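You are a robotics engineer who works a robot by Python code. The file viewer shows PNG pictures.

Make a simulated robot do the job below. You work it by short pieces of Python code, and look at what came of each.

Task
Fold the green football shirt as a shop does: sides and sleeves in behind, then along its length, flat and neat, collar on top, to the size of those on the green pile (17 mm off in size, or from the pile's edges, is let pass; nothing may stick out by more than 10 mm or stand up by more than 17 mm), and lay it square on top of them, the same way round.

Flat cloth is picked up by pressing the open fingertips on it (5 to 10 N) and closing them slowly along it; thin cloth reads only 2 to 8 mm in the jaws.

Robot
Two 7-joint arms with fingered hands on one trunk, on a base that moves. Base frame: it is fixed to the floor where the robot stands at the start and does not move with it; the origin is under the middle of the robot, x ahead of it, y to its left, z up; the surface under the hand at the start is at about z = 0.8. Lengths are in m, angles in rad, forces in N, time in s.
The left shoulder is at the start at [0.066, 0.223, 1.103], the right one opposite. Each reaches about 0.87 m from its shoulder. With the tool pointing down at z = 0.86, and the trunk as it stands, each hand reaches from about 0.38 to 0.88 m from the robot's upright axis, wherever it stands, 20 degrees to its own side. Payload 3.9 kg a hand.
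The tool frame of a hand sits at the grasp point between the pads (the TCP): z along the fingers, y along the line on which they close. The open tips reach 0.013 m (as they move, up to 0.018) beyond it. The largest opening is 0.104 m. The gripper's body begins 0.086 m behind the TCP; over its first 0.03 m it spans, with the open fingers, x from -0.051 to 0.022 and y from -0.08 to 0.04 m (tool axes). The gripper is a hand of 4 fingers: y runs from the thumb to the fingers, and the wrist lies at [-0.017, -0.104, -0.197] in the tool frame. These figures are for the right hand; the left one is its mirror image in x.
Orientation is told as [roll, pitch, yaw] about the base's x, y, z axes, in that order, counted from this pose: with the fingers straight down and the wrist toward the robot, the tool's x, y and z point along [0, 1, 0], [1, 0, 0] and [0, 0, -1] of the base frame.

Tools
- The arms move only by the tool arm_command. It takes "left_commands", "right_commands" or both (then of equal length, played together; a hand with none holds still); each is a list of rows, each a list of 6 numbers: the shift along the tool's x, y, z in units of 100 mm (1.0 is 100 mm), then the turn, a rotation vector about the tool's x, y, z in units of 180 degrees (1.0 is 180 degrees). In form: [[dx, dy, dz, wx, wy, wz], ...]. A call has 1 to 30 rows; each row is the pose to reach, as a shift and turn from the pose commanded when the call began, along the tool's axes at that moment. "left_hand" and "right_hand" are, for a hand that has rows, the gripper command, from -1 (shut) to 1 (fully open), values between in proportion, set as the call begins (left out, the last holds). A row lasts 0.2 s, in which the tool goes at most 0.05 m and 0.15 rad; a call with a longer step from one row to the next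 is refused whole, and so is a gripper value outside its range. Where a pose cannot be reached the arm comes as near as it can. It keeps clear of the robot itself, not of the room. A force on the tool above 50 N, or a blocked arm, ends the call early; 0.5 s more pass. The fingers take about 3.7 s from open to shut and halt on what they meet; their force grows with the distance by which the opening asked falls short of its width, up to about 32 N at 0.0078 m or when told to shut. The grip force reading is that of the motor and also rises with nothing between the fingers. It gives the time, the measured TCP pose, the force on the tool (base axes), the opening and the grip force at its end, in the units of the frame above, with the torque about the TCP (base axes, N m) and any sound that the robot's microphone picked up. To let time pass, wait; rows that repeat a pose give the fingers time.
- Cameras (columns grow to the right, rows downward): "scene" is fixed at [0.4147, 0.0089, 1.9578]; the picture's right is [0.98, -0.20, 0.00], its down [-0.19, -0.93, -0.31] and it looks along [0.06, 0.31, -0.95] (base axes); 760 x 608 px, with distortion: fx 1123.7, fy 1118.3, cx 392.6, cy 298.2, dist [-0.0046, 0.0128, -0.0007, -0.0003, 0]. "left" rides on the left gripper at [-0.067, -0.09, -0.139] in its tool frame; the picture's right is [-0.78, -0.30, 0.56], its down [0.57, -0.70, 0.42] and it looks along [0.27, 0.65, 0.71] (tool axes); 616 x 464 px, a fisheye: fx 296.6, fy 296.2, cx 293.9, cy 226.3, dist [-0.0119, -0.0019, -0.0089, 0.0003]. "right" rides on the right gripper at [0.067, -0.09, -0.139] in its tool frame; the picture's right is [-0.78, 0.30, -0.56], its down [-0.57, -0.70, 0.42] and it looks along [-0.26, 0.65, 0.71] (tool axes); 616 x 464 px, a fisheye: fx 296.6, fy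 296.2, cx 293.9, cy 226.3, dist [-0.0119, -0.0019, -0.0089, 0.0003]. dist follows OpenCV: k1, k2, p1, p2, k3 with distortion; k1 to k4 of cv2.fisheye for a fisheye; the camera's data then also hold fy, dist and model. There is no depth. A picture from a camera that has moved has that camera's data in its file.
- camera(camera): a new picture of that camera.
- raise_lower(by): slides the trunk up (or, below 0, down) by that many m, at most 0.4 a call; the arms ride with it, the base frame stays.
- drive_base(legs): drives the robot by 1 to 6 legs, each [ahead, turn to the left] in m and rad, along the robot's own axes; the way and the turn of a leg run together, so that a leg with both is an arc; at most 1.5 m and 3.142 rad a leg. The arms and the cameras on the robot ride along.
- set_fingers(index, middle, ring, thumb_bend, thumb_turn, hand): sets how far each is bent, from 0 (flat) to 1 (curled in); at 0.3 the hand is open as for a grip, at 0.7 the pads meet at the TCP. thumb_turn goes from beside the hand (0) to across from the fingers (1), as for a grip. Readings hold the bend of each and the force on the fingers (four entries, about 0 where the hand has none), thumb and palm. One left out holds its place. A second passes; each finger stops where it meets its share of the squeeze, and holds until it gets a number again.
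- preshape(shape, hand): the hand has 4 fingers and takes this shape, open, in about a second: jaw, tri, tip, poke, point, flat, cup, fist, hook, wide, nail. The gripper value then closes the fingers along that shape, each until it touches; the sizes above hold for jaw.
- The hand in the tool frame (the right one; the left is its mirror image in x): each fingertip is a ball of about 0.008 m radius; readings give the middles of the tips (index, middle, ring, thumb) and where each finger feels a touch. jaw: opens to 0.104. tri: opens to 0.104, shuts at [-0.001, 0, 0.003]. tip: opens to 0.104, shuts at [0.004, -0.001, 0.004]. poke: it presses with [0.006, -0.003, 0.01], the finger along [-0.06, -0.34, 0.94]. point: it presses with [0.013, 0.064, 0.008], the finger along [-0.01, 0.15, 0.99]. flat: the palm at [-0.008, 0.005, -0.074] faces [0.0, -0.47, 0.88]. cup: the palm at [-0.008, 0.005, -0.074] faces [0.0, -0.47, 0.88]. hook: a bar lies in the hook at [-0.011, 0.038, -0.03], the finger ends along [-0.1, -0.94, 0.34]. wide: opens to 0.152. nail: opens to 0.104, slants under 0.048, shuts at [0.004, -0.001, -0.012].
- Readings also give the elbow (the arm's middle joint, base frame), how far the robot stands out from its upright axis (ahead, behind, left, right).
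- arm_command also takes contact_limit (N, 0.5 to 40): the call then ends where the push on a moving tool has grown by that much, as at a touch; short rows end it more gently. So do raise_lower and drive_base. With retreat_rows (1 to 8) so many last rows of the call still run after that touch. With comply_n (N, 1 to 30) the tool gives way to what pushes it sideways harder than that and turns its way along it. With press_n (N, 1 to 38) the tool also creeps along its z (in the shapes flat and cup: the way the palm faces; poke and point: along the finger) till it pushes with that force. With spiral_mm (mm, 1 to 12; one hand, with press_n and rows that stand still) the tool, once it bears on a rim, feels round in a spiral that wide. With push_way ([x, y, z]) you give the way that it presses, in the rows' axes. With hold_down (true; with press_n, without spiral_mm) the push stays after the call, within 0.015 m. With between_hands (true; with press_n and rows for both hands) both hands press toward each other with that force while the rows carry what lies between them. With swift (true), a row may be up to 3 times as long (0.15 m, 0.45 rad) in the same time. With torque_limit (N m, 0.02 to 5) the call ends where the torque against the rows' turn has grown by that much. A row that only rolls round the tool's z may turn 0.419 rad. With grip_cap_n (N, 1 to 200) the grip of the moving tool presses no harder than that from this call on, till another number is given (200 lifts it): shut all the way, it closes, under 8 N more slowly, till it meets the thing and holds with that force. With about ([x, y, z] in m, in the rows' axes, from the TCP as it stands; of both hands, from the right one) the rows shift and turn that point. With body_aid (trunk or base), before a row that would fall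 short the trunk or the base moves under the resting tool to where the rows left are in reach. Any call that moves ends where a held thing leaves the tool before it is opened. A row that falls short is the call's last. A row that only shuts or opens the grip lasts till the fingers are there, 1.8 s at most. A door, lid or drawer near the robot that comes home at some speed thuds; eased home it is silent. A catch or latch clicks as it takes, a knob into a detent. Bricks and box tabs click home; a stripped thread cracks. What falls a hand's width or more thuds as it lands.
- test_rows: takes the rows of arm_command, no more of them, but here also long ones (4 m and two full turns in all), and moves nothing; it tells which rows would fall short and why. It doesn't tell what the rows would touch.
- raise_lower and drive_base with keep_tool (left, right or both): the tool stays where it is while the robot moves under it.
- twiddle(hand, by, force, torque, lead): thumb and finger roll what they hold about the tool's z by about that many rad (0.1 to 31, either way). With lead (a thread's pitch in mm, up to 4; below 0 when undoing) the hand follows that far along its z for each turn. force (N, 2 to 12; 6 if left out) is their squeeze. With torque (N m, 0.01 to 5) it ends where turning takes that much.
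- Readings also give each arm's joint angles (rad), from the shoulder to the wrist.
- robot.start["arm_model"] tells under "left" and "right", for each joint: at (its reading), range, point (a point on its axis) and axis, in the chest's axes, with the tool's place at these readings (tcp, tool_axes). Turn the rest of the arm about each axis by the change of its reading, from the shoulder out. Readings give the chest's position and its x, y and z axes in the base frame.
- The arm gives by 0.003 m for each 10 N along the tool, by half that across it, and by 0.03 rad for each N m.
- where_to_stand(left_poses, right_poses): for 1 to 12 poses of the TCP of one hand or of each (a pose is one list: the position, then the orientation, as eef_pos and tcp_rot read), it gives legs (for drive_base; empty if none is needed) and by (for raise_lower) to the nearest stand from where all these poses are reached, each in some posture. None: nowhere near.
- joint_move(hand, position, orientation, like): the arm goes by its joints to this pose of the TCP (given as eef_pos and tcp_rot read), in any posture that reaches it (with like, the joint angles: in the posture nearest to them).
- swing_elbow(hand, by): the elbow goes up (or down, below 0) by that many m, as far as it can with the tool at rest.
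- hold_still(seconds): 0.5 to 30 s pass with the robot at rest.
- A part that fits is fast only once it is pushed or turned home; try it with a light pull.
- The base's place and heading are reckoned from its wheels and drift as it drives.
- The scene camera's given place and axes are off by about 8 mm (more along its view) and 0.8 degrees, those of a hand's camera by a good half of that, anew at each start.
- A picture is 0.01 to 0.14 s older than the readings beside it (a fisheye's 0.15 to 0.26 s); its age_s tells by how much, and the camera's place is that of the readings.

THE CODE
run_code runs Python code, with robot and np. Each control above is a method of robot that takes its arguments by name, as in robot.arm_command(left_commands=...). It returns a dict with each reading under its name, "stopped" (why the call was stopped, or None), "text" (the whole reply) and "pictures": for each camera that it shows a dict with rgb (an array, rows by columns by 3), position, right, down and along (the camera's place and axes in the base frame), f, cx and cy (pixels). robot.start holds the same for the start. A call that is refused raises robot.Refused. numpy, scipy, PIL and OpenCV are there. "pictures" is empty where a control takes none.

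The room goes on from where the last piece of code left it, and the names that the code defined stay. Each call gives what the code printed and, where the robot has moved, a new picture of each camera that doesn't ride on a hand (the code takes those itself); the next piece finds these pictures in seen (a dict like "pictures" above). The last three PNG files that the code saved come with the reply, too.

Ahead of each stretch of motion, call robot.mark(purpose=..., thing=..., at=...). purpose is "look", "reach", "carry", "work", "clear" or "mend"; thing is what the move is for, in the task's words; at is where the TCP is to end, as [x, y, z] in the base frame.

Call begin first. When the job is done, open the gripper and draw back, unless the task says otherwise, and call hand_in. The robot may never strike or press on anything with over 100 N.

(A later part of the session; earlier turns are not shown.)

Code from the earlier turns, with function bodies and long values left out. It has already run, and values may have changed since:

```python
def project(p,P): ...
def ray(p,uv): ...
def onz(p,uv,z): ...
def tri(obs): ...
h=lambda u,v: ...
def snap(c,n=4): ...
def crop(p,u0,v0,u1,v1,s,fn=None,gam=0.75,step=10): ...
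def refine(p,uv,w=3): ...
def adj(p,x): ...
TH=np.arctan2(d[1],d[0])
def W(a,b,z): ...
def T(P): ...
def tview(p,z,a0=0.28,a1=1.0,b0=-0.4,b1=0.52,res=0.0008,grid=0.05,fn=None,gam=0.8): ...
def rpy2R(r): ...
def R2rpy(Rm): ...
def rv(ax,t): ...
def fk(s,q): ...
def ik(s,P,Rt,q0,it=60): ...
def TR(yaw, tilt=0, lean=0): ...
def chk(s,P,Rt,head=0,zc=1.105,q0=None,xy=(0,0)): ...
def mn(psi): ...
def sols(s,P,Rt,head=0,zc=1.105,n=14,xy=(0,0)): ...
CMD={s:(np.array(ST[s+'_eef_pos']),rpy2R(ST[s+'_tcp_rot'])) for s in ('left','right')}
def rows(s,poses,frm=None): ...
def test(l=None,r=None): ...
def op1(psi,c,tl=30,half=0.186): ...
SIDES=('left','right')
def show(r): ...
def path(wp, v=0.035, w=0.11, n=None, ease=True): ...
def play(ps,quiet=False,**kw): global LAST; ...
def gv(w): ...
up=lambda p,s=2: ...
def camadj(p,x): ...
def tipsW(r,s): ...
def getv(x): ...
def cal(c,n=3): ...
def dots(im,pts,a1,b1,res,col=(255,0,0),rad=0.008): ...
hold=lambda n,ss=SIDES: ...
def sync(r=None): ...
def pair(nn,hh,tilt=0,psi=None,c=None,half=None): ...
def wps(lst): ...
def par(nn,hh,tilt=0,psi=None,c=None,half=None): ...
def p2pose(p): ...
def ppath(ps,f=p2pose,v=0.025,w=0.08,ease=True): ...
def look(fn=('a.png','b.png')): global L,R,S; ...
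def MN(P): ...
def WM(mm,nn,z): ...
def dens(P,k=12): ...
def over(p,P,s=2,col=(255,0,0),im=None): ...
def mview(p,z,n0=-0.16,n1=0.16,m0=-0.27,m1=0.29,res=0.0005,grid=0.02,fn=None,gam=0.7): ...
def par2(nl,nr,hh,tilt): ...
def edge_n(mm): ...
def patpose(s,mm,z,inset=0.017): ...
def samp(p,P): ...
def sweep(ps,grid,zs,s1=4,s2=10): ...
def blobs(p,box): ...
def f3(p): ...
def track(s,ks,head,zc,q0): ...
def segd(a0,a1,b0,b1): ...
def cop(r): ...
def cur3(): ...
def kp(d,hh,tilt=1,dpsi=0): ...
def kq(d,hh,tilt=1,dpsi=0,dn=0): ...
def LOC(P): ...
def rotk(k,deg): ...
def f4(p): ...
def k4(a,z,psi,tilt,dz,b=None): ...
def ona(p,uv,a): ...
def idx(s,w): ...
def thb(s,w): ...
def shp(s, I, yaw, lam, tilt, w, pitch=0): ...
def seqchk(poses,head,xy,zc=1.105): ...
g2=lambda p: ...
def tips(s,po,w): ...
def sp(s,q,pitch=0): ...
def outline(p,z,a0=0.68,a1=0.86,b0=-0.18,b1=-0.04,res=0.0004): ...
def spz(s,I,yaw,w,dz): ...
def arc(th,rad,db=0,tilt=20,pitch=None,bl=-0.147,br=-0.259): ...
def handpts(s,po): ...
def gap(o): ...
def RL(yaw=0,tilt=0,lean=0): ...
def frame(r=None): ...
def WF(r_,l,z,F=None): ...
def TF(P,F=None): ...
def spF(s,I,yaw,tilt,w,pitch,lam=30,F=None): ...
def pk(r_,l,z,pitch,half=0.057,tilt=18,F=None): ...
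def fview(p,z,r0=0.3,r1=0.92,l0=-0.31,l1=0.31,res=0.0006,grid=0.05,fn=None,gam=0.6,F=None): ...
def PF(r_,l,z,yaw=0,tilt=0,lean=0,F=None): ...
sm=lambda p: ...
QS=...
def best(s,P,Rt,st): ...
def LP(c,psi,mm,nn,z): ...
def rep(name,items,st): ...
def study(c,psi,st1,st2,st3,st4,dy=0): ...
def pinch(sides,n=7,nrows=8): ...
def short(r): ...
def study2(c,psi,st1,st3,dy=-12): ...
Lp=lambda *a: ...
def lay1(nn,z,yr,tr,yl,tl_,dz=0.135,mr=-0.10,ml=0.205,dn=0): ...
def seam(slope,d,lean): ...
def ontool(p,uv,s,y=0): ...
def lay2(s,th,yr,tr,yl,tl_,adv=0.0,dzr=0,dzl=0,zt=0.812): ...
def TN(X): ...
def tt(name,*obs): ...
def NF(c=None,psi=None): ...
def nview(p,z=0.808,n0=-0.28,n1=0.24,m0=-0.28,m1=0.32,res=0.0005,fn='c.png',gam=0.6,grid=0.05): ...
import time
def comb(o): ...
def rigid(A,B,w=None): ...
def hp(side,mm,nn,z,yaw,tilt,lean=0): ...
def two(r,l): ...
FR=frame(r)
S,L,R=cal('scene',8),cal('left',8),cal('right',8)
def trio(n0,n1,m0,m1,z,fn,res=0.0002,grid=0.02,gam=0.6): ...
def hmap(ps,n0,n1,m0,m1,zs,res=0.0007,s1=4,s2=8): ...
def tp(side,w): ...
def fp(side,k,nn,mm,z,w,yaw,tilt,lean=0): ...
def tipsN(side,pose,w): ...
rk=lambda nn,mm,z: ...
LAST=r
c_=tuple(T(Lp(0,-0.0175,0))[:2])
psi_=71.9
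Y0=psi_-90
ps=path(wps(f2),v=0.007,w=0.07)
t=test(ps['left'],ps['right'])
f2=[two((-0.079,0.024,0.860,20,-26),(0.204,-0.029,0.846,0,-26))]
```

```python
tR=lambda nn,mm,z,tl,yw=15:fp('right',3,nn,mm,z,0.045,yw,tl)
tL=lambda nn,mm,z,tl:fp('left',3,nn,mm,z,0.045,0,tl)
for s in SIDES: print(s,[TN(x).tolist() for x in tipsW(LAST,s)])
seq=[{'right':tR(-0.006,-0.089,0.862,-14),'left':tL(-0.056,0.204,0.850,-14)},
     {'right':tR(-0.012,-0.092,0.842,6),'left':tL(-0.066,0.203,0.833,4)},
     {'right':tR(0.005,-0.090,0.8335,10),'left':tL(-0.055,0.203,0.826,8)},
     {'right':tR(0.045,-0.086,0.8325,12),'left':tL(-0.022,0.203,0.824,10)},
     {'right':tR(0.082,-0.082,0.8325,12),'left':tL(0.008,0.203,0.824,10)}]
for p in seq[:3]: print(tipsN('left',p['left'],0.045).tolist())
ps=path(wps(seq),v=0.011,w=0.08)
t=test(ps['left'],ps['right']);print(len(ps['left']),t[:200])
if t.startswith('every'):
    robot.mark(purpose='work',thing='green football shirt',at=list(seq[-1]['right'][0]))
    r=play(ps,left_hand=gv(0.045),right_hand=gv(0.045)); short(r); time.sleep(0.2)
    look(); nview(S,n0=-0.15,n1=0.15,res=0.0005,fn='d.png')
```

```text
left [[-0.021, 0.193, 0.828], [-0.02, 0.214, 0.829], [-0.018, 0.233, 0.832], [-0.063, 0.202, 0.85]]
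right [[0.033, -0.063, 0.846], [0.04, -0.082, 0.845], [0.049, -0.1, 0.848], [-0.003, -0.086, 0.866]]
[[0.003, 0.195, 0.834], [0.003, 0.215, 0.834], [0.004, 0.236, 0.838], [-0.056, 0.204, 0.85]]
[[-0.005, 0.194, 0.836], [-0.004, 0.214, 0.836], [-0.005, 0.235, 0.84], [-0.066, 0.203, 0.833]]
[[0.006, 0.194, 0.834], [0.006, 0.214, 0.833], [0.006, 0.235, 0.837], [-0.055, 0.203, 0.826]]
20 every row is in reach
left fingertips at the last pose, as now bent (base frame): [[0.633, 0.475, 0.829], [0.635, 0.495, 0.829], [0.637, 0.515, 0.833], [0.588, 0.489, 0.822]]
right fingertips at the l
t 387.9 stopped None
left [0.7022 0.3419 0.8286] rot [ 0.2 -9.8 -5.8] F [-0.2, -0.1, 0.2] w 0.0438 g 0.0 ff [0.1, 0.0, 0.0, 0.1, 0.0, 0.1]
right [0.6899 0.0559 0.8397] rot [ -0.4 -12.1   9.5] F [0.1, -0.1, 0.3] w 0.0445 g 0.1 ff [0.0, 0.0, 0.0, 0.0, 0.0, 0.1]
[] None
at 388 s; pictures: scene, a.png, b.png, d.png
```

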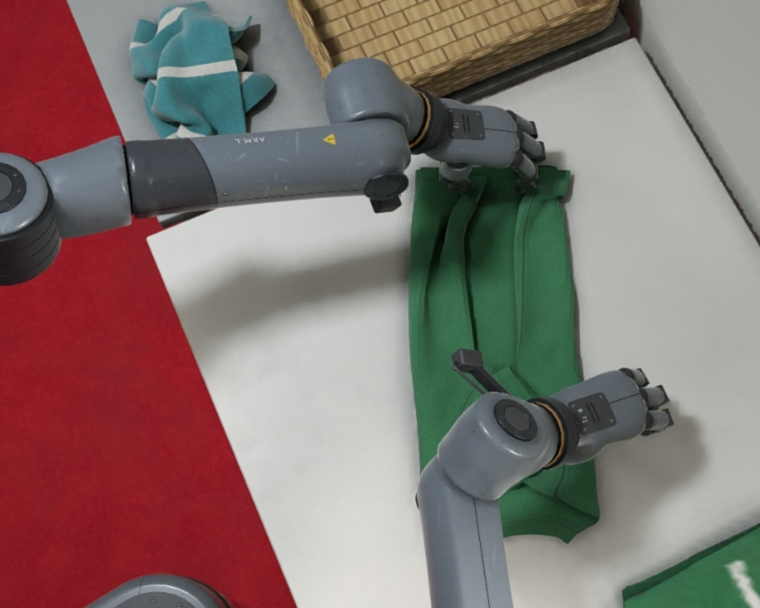

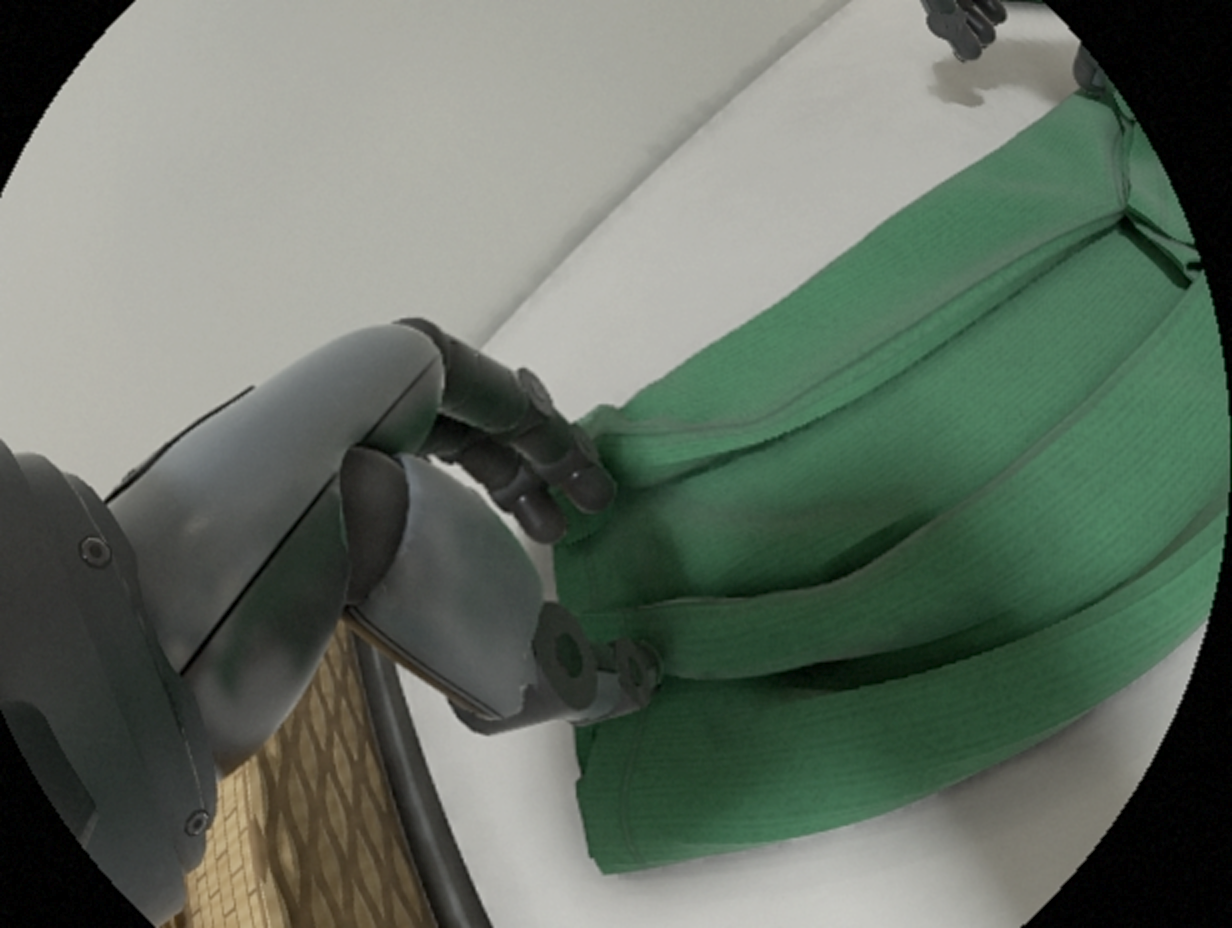

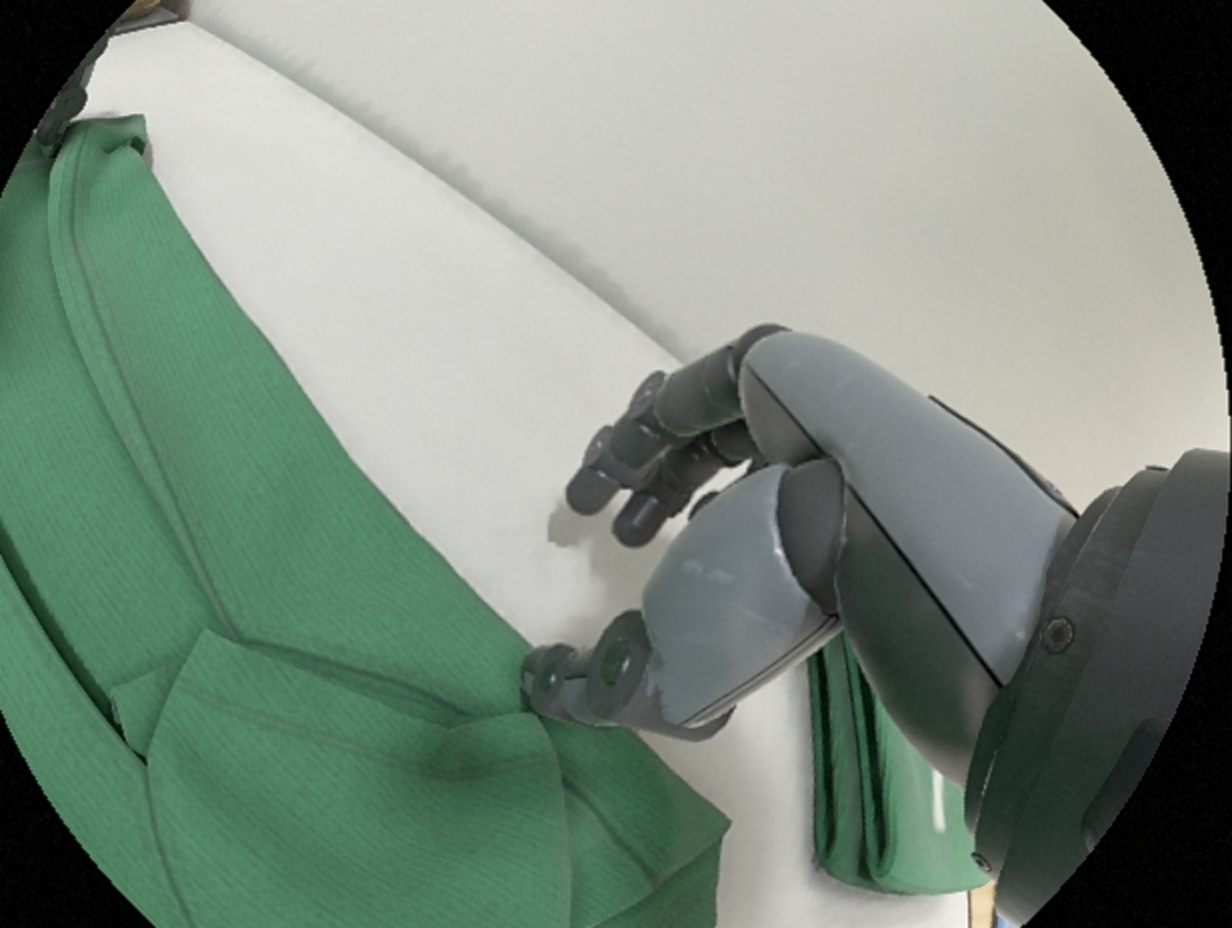

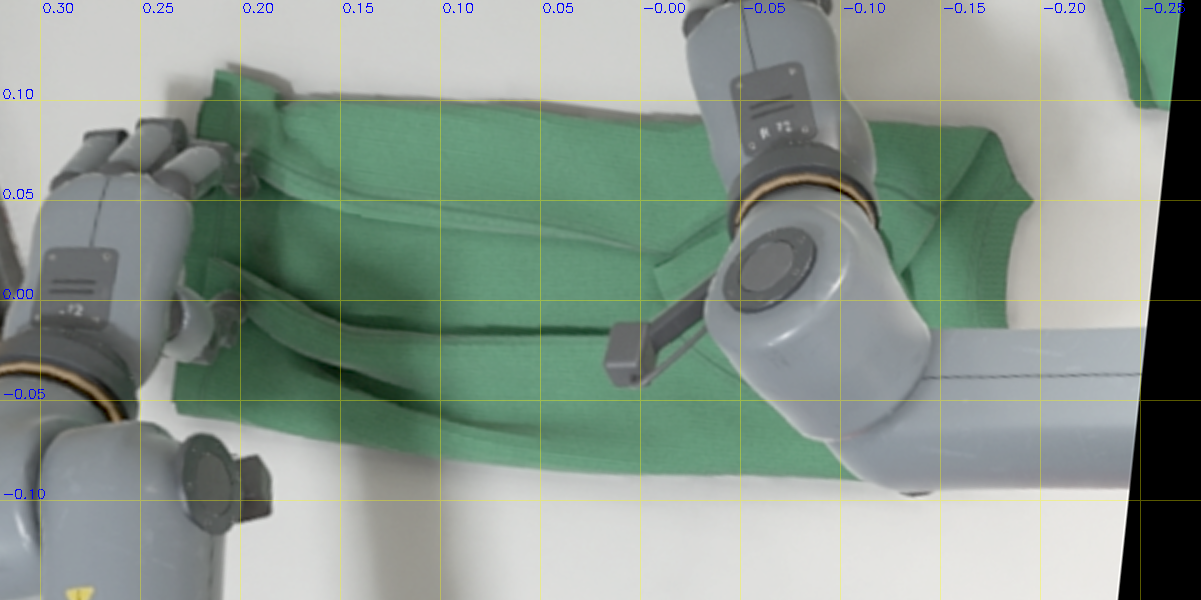

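```python
print([TN(x).tolist() for x in tipsW(LAST,'left')])
th0=TN(tipsW(LAST,'left')[3])
seq=[{'right':hp('right',-0.105,0.06,0.90,10,6),'left':tL(th0[0]-0.002,0.203,0.818,2)}]
robot.mark(purpose='mend',thing='green football shirt',at=list(seq[-1]['left'][0]))
r=play(path(wps(seq),v=0.02,w=0.05)); short(r)
r=play(hold(4,['left']),press_n=4); print([TN(x).tolist() for x in tipsW(r,'left')])
look(); nview(S,n0=-0.15,n1=0.15,res=0.0005,fn='d.png');
```

```text
[[0.058, 0.192, 0.829], [0.059, 0.213, 0.83], [0.059, 0.234, 0.834], [-0.002, 0.202, 0.821]]
t 390.3 stopped None
left [0.6925 0.345  0.8207] rot [ 0.4 -2.1 -6. ] F [1.2, -0.8, 4.3] w 0.0452 g 0.1 ff [0.0, 0.0, 0.0, 0.1, 0.0, 0.0]
right [0.6322 0.0432 0.8977] rot [ 0.  -6.3  4.7] F [0.2, 0.1, 0.0] w 0.0445 g 0.1 ff [0.0, 0.0, 0.1, 0.1, 0.0, 0.0]
[] None
t 391.3 stopped None
left [0.6925 0.345  0.8206] rot [ 0.4 -2.1 -6. ] F [1.3, -0.7, 4.0] w 0.0456 g 0.1 ff [0.0, 0.0, 0.0, 0.0, 0.1, 0.0]
right [0.6319 0.0431 0.8979] rot [ 0.  -6.3  4.7] F [0.2, -0.1, 0.1] w 0.0445 g 0.0 ff [0.1, 0.1, 0.1, 0.1, 0.0, 0.0]
[[0.048, 0.192, 0.817], [0.048, 0.213, 0.818], [0.049, 0.234, 0.822], [-0.014, 0.203, 0.816]]
at 391 s; pictures: scene, a.png, b.png, d.png
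```

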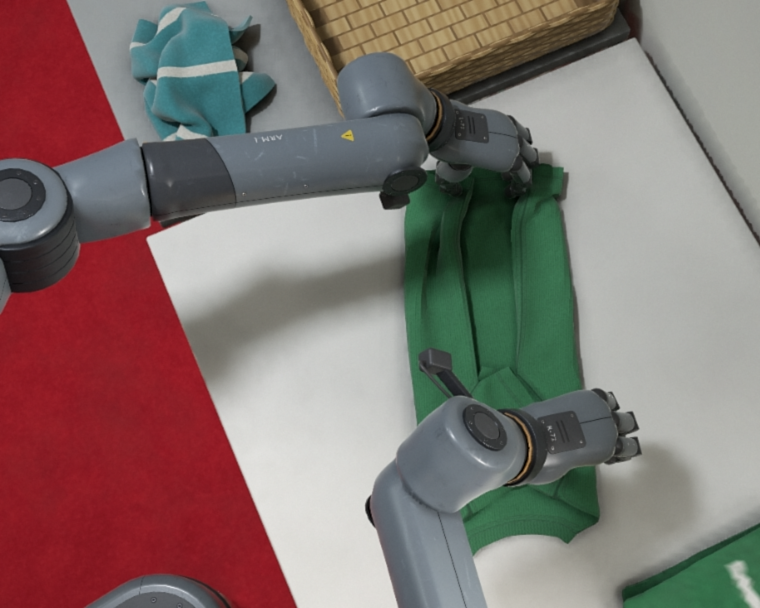

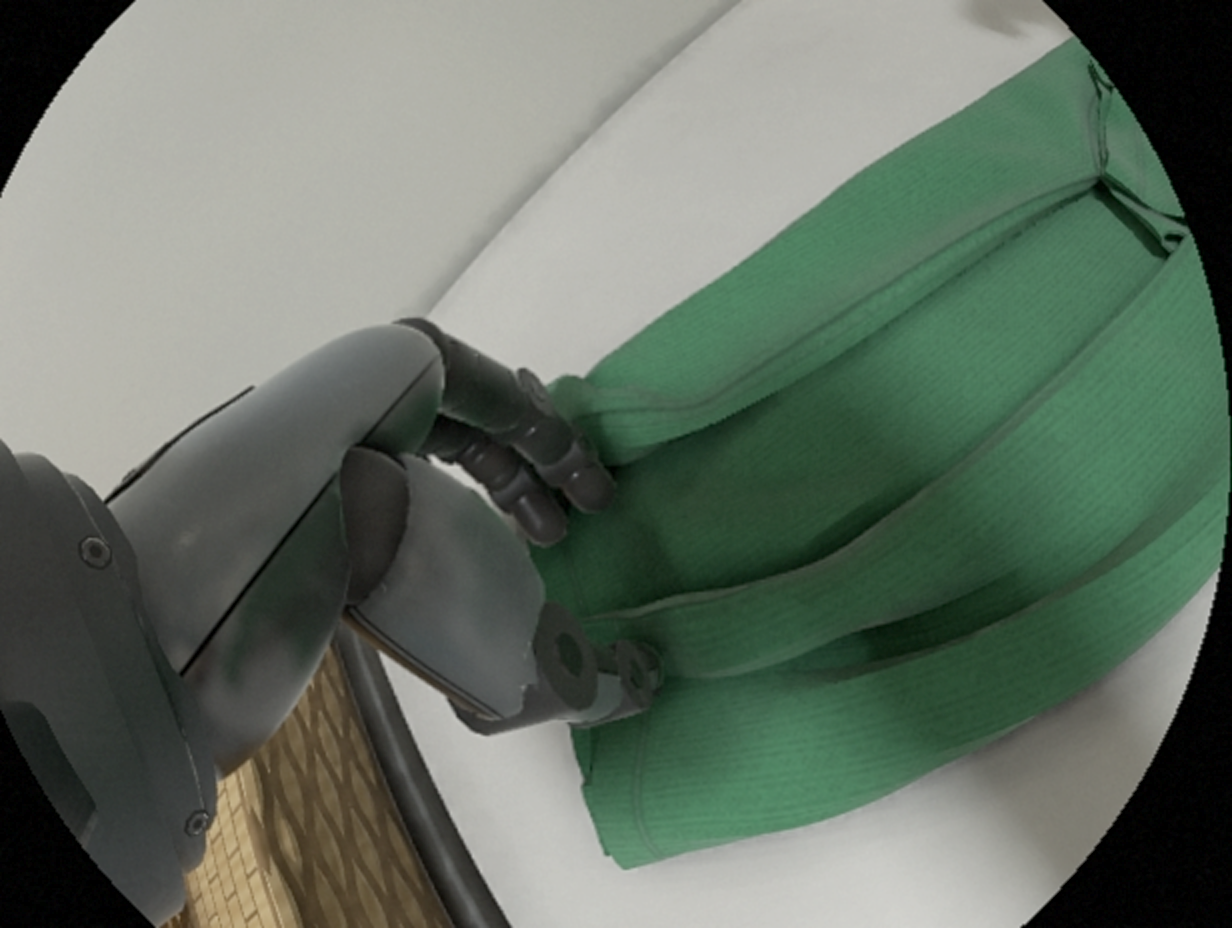

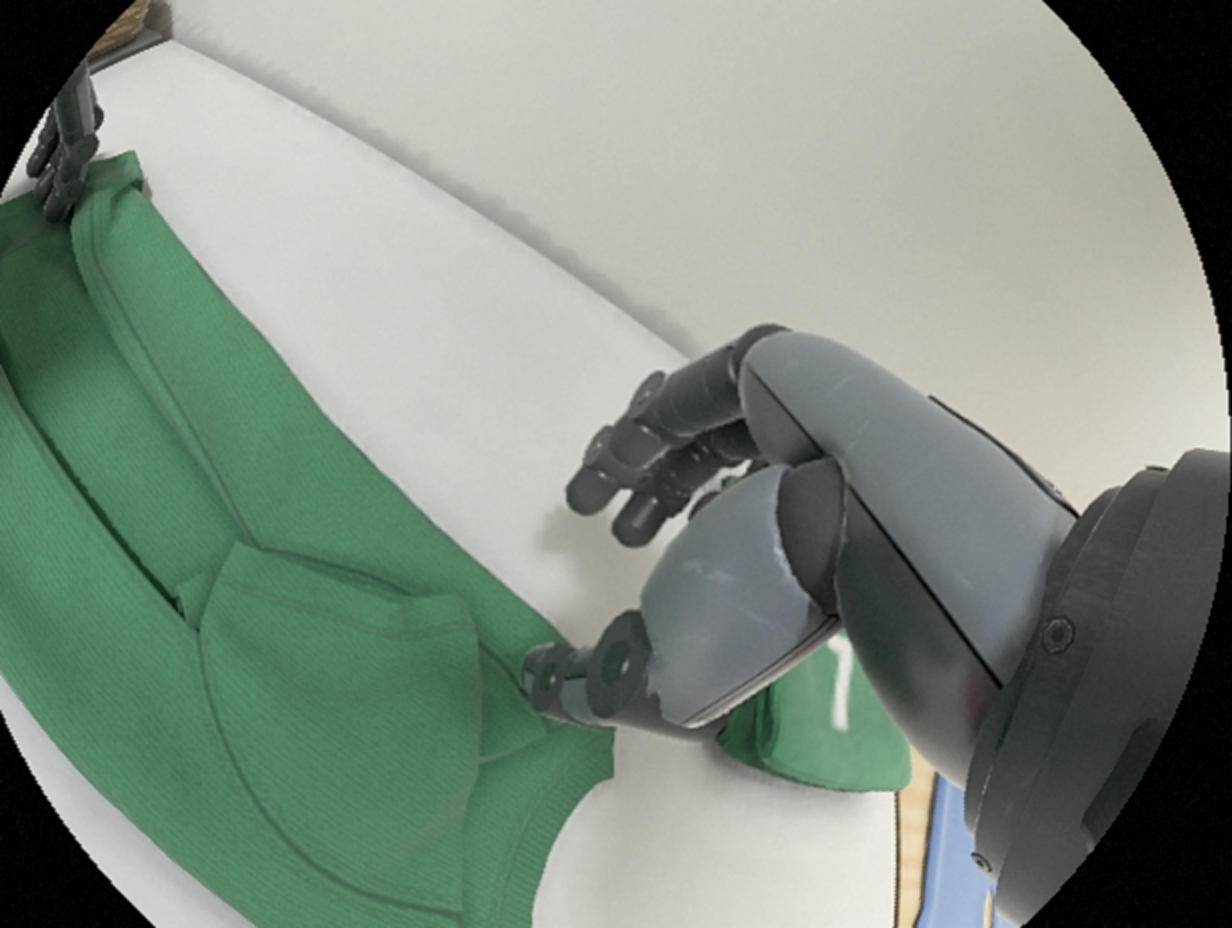

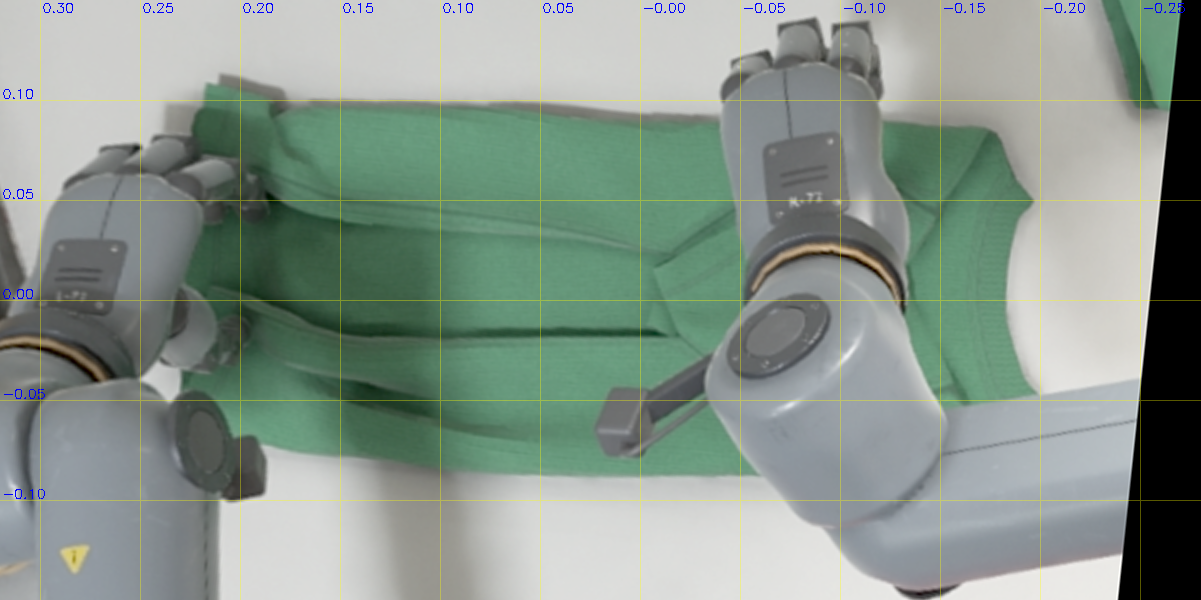

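```python
P,Rm=CMD['left']; q=TN(P); print(q)
tgt=(Lp(q[1]+0.007,q[0]-0.019,P[2]),rv([0,0,1],np.radians(4))@Rm)
r=play(path({'left':[tgt]},n=7),press_n=3.5)
P,Rm=CMD['left']; q=TN(P)
robot.mark(purpose='clear',thing='green football shirt',at=list(P+[0,0,0.07]))
r=play(path({'left':[(P+[0,0,0.02],Rm),(Lp(q[1]+0.025,q[0]+0.01,0.895),TR(Y0,4))]},v=0.018)); sync()
look(); nview(S,n0=-0.15,n1=0.15,res=0.0005,fn='d.png');
```

```text
[0.018 0.202 0.821]
t 393.0 stopped None
left [0.6768 0.3572 0.8202] rot [ 0.5 -1.8 -1.9] F [1.2, -1.1, 3.9] w 0.0456 g 0.0 ff [0.0, 0.0, 0.0, 0.0, 0.0, 0.0]
right [0.6319 0.0431 0.898 ] rot [ 0.  -6.3  4.7] F [0.1, 0.0, 0.1] w 0.0445 g 0.0 ff [0.1, 0.0, 0.0, 0.1, 0.0, 0.0]
t 394.6 stopped None
left [0.6941 0.3787 0.8927] rot [ 0.2 -4.  -5.7] F [-0.2, -0.3, -0.1] w 0.0454 g 0.0 ff [0.0, 0.0, 0.0, 0.1, 0.0, 0.0]
right [0.6323 0.0435 0.8977] rot [-0.1 -6.3  4.7] F [0.1, 0.0, 0.1] w 0.0445 g 0.1 ff [0.0, 0.0, 0.0, 0.1, 0.1, 0.0]
at 395 s; pictures: scene, a.png, b.png, d.png
```

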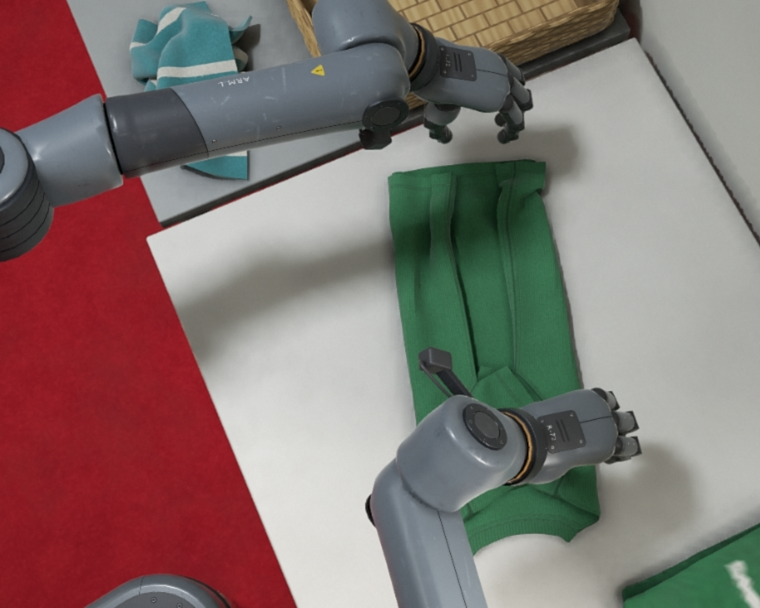

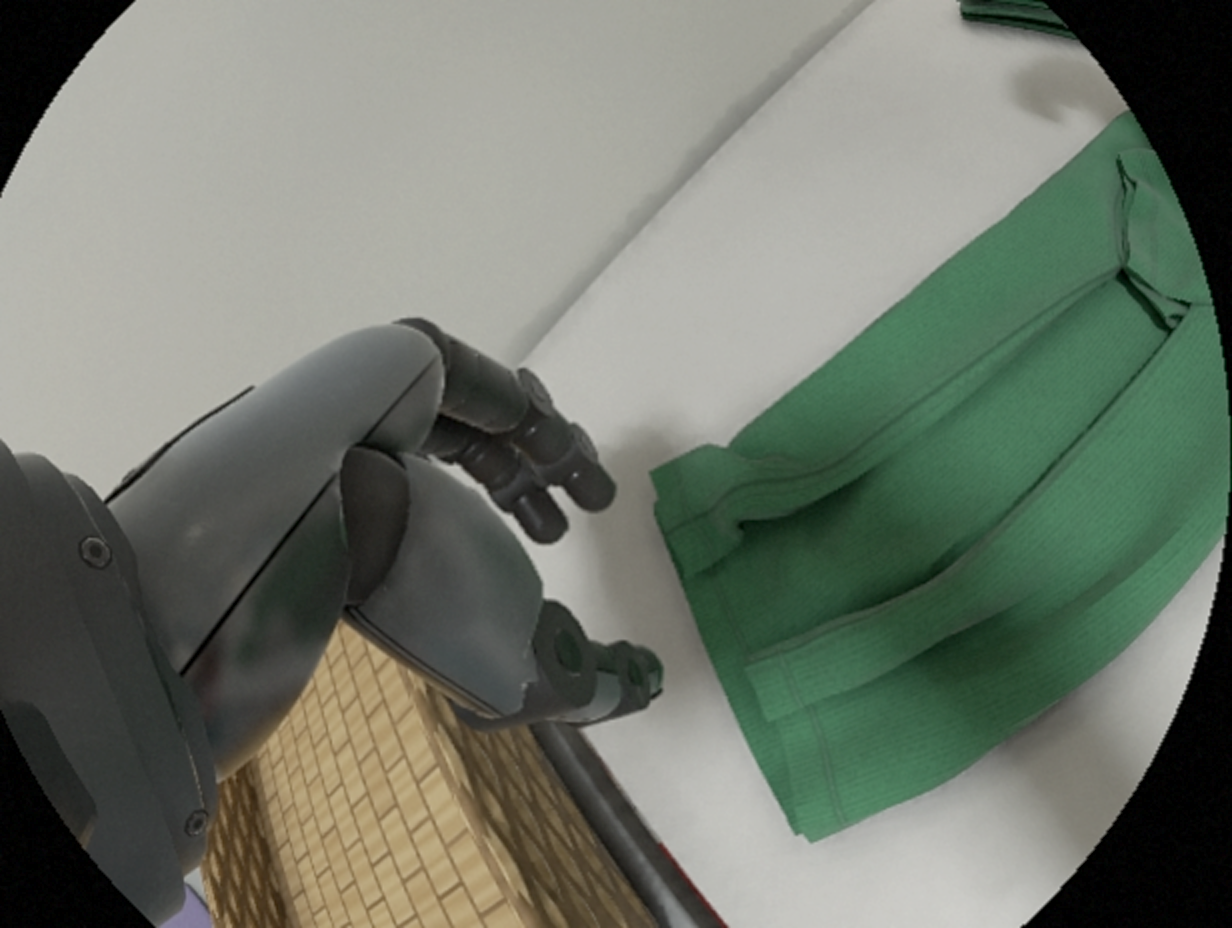

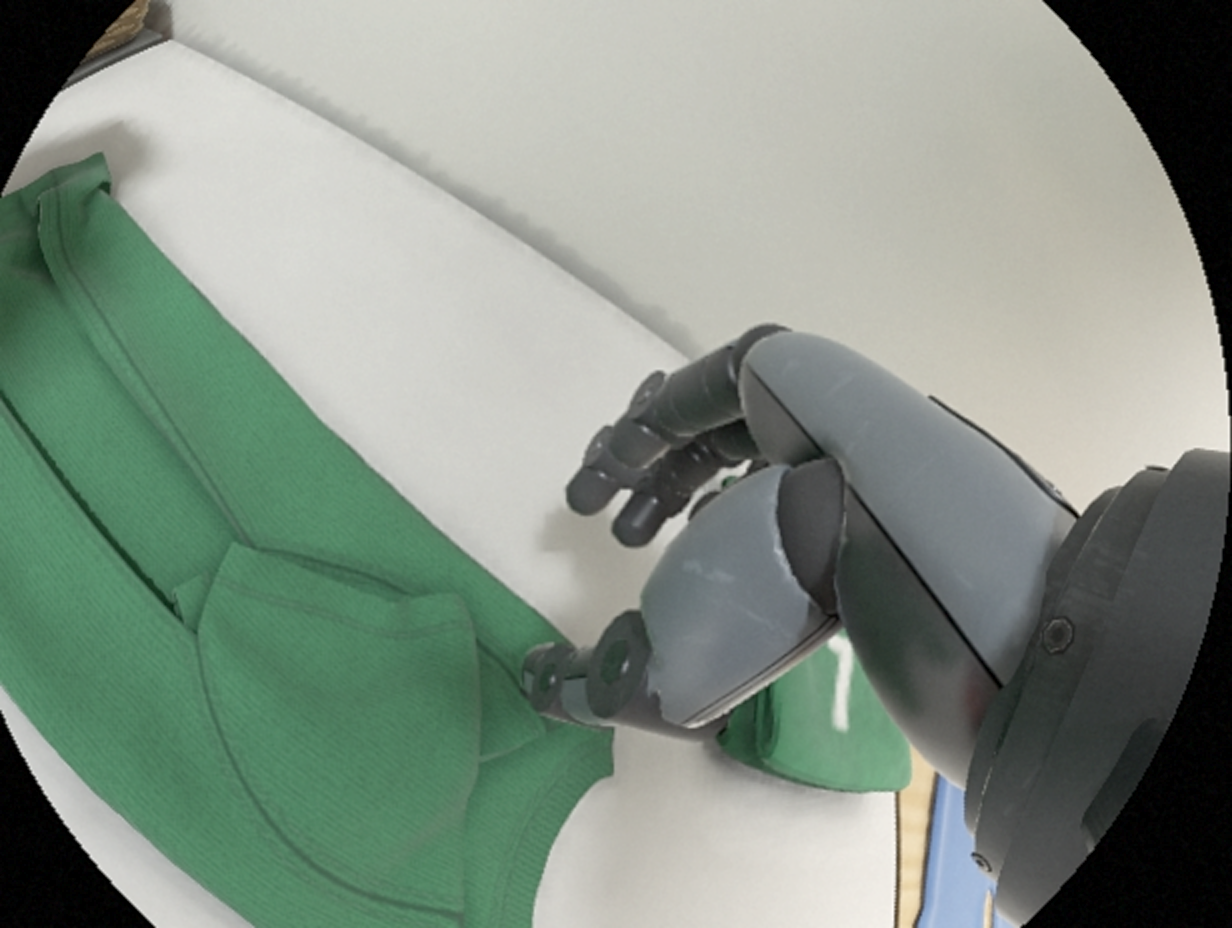

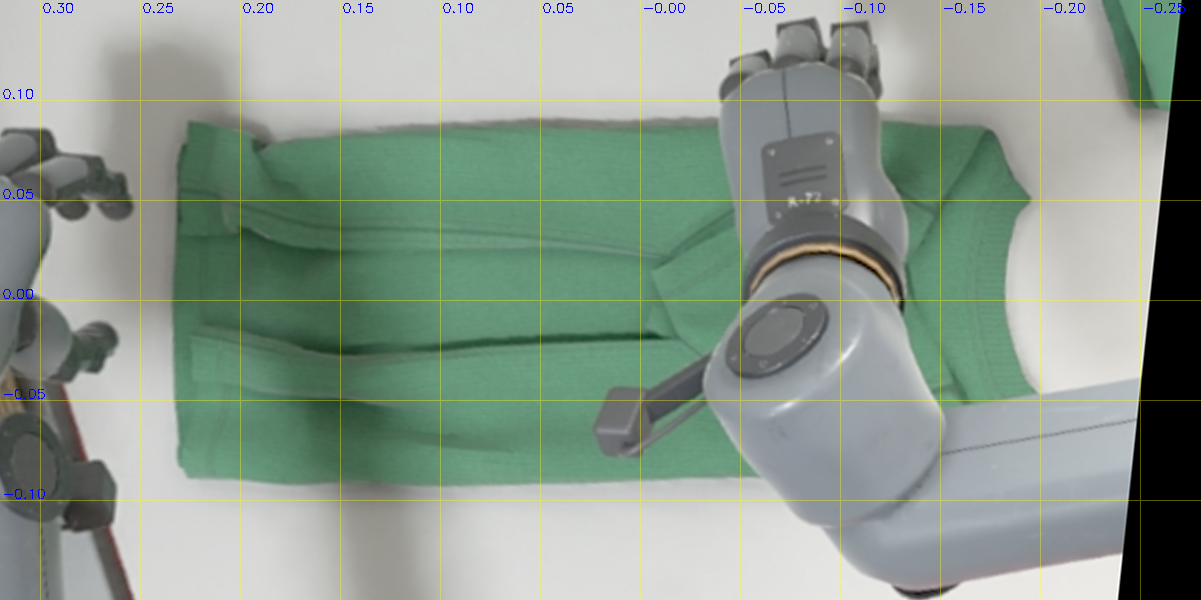

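```python
S,L,R=cal('scene',6),cal('left',6),cal('right',6)
crop(L,310,200,560,435,5,'c.png',0.55,step=20); crop(S,375,145,565,300,6,'d.png',0.55,step=20)
tt('ribbon corner a',(S,(430,176)),(L,h(765,722)))
tt('ribbon corner b',(S,(454,173)),(L,h(745,660)))
tt('near hem corner',(S,(388,178)),(L,h(808,841)))
tt('far hem corner',(S,(546,163)),(L,h(650,472)))
tt('far edge kink',(S,(498,188)),(L,h(742,522)))
```

```text
ribbon corner a [-0.039  0.222  0.815] [0.0038 0.0038]
ribbon corner b [-0.014  0.219  0.822] [0.0021 0.0021]
near hem corner [-0.086  0.239  0.776] [0.0014 0.0014]
far hem corner [0.089 0.221 0.822] [0.0029 0.0029]
far edge kink [0.031 0.193 0.831] [0.0036 0.0036]
at 395 s; pictures: c.png, d.png
```

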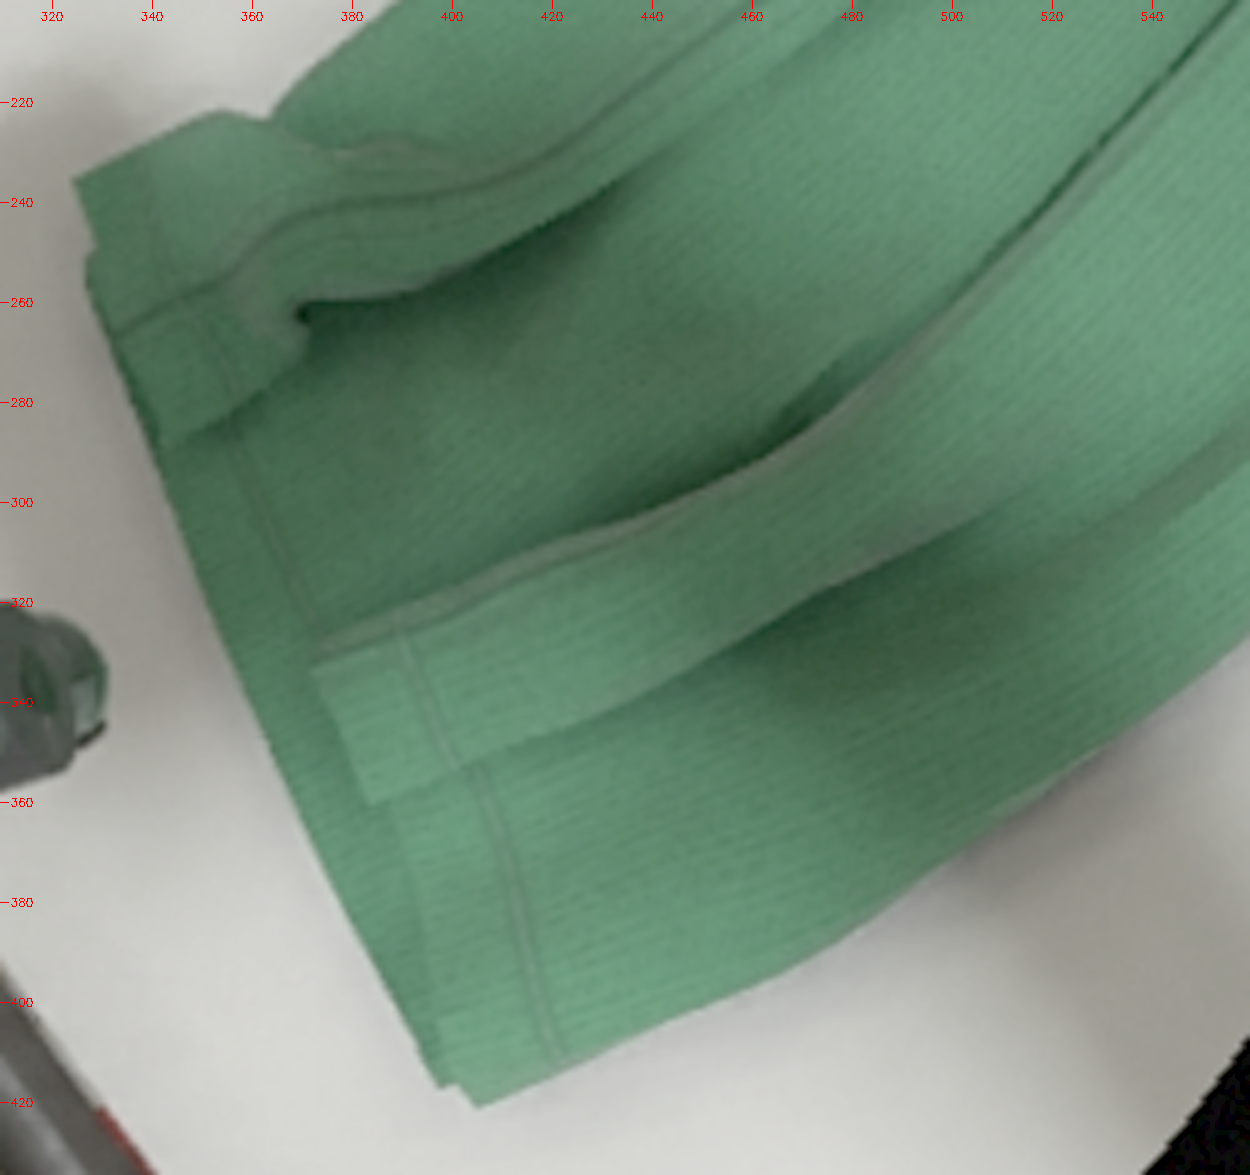

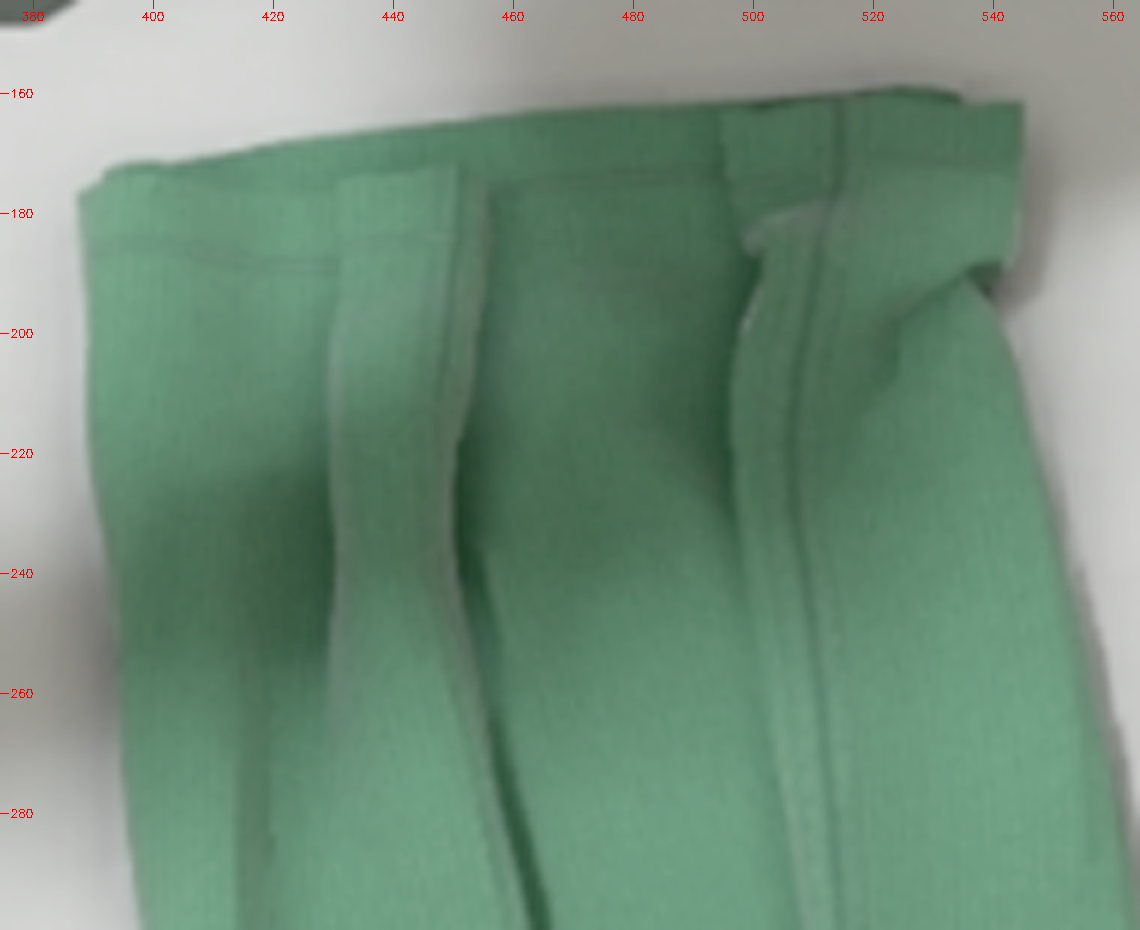

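```python
print(c_,psi_,LAST['chest position'],LAST['stands out'],FR,T(np.array([FR[0],FR[1],0])))
print(LAST['left_joint angles'],LAST['right_joint angles'])
for z in (0.25,0.3,0.35): print(z,[T(onz(S,np.array(u,float),z)).round(3) for u in [(160,575),(215,590),(95,605)]])
```

```text
(np.float64(0.6128451706212028), np.float64(0.15850434721774292)) 71.9 [-0.0244, -0.0343, 1.1594] [0.85, 0.24, 0.44, 0.37] (-0.0243, -0.0356, 0.358) [-0.0314675  -0.02945583  0.        ]
[1.14, 0.887, -1.061, 0.988, 1.567, -0.787, -0.23] [1.484, 0.661, -1.658, 1.63, 0.771, -1.26, 1.826]
0.25 [array([0.123, 0.181, 0.25 ]), array([0.19 , 0.127, 0.25 ]), array([0.02, 0.18, 0.25])]
0.3 [array([0.131, 0.173, 0.3  ]), array([0.196, 0.121, 0.3  ]), array([0.031, 0.172, 0.3  ])]
0.35 [array([0.139, 0.166, 0.35 ]), array([0.202, 0.115, 0.35 ]), array([0.042, 0.164, 0.35 ])]
at 395 s; pictures: none, as the robot has not moved
```

```python
def sb(mm,z,tilt=0,dy=-8,half=0.066,lean=8,dn=0,dm=0):
    # hands side by side on the strip, closing along it
    return {'left':(Lp(mm-dm,dn-half,z),TR(psi_+dy,tilt,lean)),'right':(Lp(mm+dm,dn+half,z),TR(psi_+dy,tilt,-lean))}
keys={'hem':sb(0.212,0.817),'apex':sb(0.02,1.0,12),'land':sb(-0.135,0.85,25),'sh':sb(-0.157,0.817),'lift':sb(0.03,1.07,0)}
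import time as _t; t0=_t.time()
for st in [(0.03,0.01,36,1.13),(0.05,0.03,38,1.13),(0.05,0.03,46,1.13),(0.07,0.04,40,1.16),(0.07,0.04,48,1.16),(0.04,0.04,42,1.16),(0.06,0.0,46,1.16)]:
    print(st,{k:tuple(round(float(best(s,*p[s],st)),2) for s in ('left','right')) for k,p in keys.items()})
print(_t.time()-t0)
```

```text
(0.03, 0.01, 36, 1.13) {'hem': (0.49, 0.82), 'apex': (0.12, 0.57), 'land': (-1.0, 0.42), 'sh': (0.15, 0.44), 'lift': (0.23, 0.63)}
(0.05, 0.03, 38, 1.13) {'hem': (0.47, 1.05), 'apex': (0.08, 0.45), 'land': (-1.0, 0.35), 'sh': (0.11, 0.37), 'lift': (0.21, 0.63)}
(0.05, 0.03, 46, 1.13) {'hem': (0.45, 1.06), 'apex': (0.16, 0.4), 'land': (-1.0, 0.29), 'sh': (-1.0, 0.31), 'lift': (0.26, 0.57)}
(0.07, 0.04, 40, 1.16) {'hem': (0.43, 1.09), 'apex': (0.06, 0.35), 'land': (-1.0, 0.32), 'sh': (0.05, 0.32), 'lift': (0.19, 0.49)}
(0.07, 0.04, 48, 1.16) {'hem': (0.42, 1.04), 'apex': (0.13, 0.3), 'land': (-1.0, 0.29), 'sh': (-1.0, 0.28), 'lift': (0.24, 0.45)}
(0.04, 0.04, 42, 1.16) {'hem': (0.47, 1.1), 'apex': (0.14, 0.45), 'land': (-1.0, 0.36), 'sh': (-1.0, 0.37), 'lift': (0.24, 0.59)}
(0.06, 0.0, 46, 1.16) {'hem': (0.48, 1.11), 'apex': (0.17, 0.38), 'land': (-1.0, 0.28), 'sh': (0.06, 0.31), 'lift': (0.27, 0.52)}
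1.9279115200042725
at 395 s; pictures: none, as the robot has not moved
```

```python
import itertools
res=[]
for dy in (-12,):
    keys={'hem':sb(0.212,0.817,dy=-4),'apex':sb(0.02,1.0,8,dy=dy),'land':sb(-0.135,0.85,20,dy=dy),'sh':sb(-0.157,0.817,dy=dy)}
    for st in itertools.product((-0.03,0.0,0.03),(-0.06,-0.03,0.0),(22,30,38),(1.10,1.16)):
        d={k:tuple(round(float(best(s,*p[s],st)),2) for s in ('left','right')) for k,p in keys.items()}
        res.append((min(min(v) for v in d.values()),dy,st,d))
for x in sorted(res,key=lambda x:-x[0])[:12]: print(x)
p=keys['land']
for s in SIDES:
    for q0 in QS[s][:2]:
        q,e,mg,pts=chk(s,*p[s],np.degrees(TH)+30,1.13,q0,W(0.0,-0.03,0)[:2]); print(s,q.round(2),round(e,4),mg.round(2))
```

```text
(0.07, -12, (0.03, 0.0, 38, 1.16), {'hem': (0.4, 0.66), 'apex': (0.24, 0.55), 'land': (0.07, 0.39), 'sh': (0.18, 0.42)})
(0.05, -12, (0.03, -0.03, 38, 1.1), {'hem': (0.49, 0.57), 'apex': (0.25, 0.61), 'land': (0.05, 0.31), 'sh': (0.18, 0.36)})
(0.05, -12, (0.03, 0.0, 38, 1.1), {'hem': (0.45, 0.84), 'apex': (0.22, 0.57), 'land': (0.05, 0.32), 'sh': (0.17, 0.38)})
(-1.0, -12, (-0.03, -0.06, 22, 1.1), {'hem': (0.59, -1.0), 'apex': (0.26, 0.85), 'land': (0.13, 0.69), 'sh': (0.19, 0.8)})
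(-1.0, -12, (-0.03, -0.06, 22, 1.16), {'hem': (0.69, -1.0), 'apex': (0.29, 0.93), 'land': (0.2, 0.77), 'sh': (0.26, 0.88)})
(-1.0, -12, (-0.03, -0.06, 30, 1.1), {'hem': (0.53, -1.0), 'apex': (0.32, 0.83), 'land': (0.13, 0.59), 'sh': (0.25, 0.69)})
(-1.0, -12, (-0.03, -0.06, 30, 1.16), {'hem': (0.44, -1.0), 'apex': (0.34, 0.93), 'land': (0.15, 0.66), 'sh': (0.33, 0.76)})
(-1.0, -12, (-0.03, -0.06, 38, 1.1), {'hem': (-1.0, -1.0), 'apex': (0.38, 0.84), 'land': (0.17, 0.51), 'sh': (0.29, 0.59)})
(-1.0, -12, (-0.03, -0.06, 38, 1.16), {'hem': (-1.0, -1.0), 'apex': (0.35, 0.91), 'land': (0.18, 0.58), 'sh': (0.23, 0.66)})
(-1.0, -12, (-0.03, -0.03, 22, 1.1), {'hem': (0.54, -1.0), 'apex': (0.23, 0.83), 'land': (0.11, 0.67), 'sh': (0.18, 0.78)})
(-1.0, -12, (-0.03, -0.03, 22, 1.16), {'hem': (0.66, -1.0), 'apex': (0.25, 0.92), 'land': (0.17, 0.75), 'sh': (0.25, 0.85)})
(-1.0, -12, (-0.03, -0.03, 30, 1.1), {'hem': (0.51, -1.0), 'apex': (0.29, 0.83), 'land': (0.09, 0.58), 'sh': (0.24, 0.67)})
left [ 0.67 -0.28 -1.19  1.3  -0.5  -1.89  1.74] 0.0002 [1.83 0.12 1.38 1.21 2.36 0.12 1.26]
left [ 0.85 -0.19 -1.31  1.36 -0.23 -1.96  1.9 ] 0.0025 [2.01 0.21 1.26 1.15 2.63 0.05 1.11]
right [ 0.12  1.37 -0.37  2.02  1.47 -0.44 -0.08] 0.0 [1.27 1.2  2.2  0.49 1.39 1.57 2.92]
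right [ 0.11  1.35 -0.35  2.02  1.47 -0.46 -0.08] 0.0 [1.26 1.21 2.21 0.49 1.4  1.55 2.92]
at 395 s; pictures: none, as the robot has not moved
```

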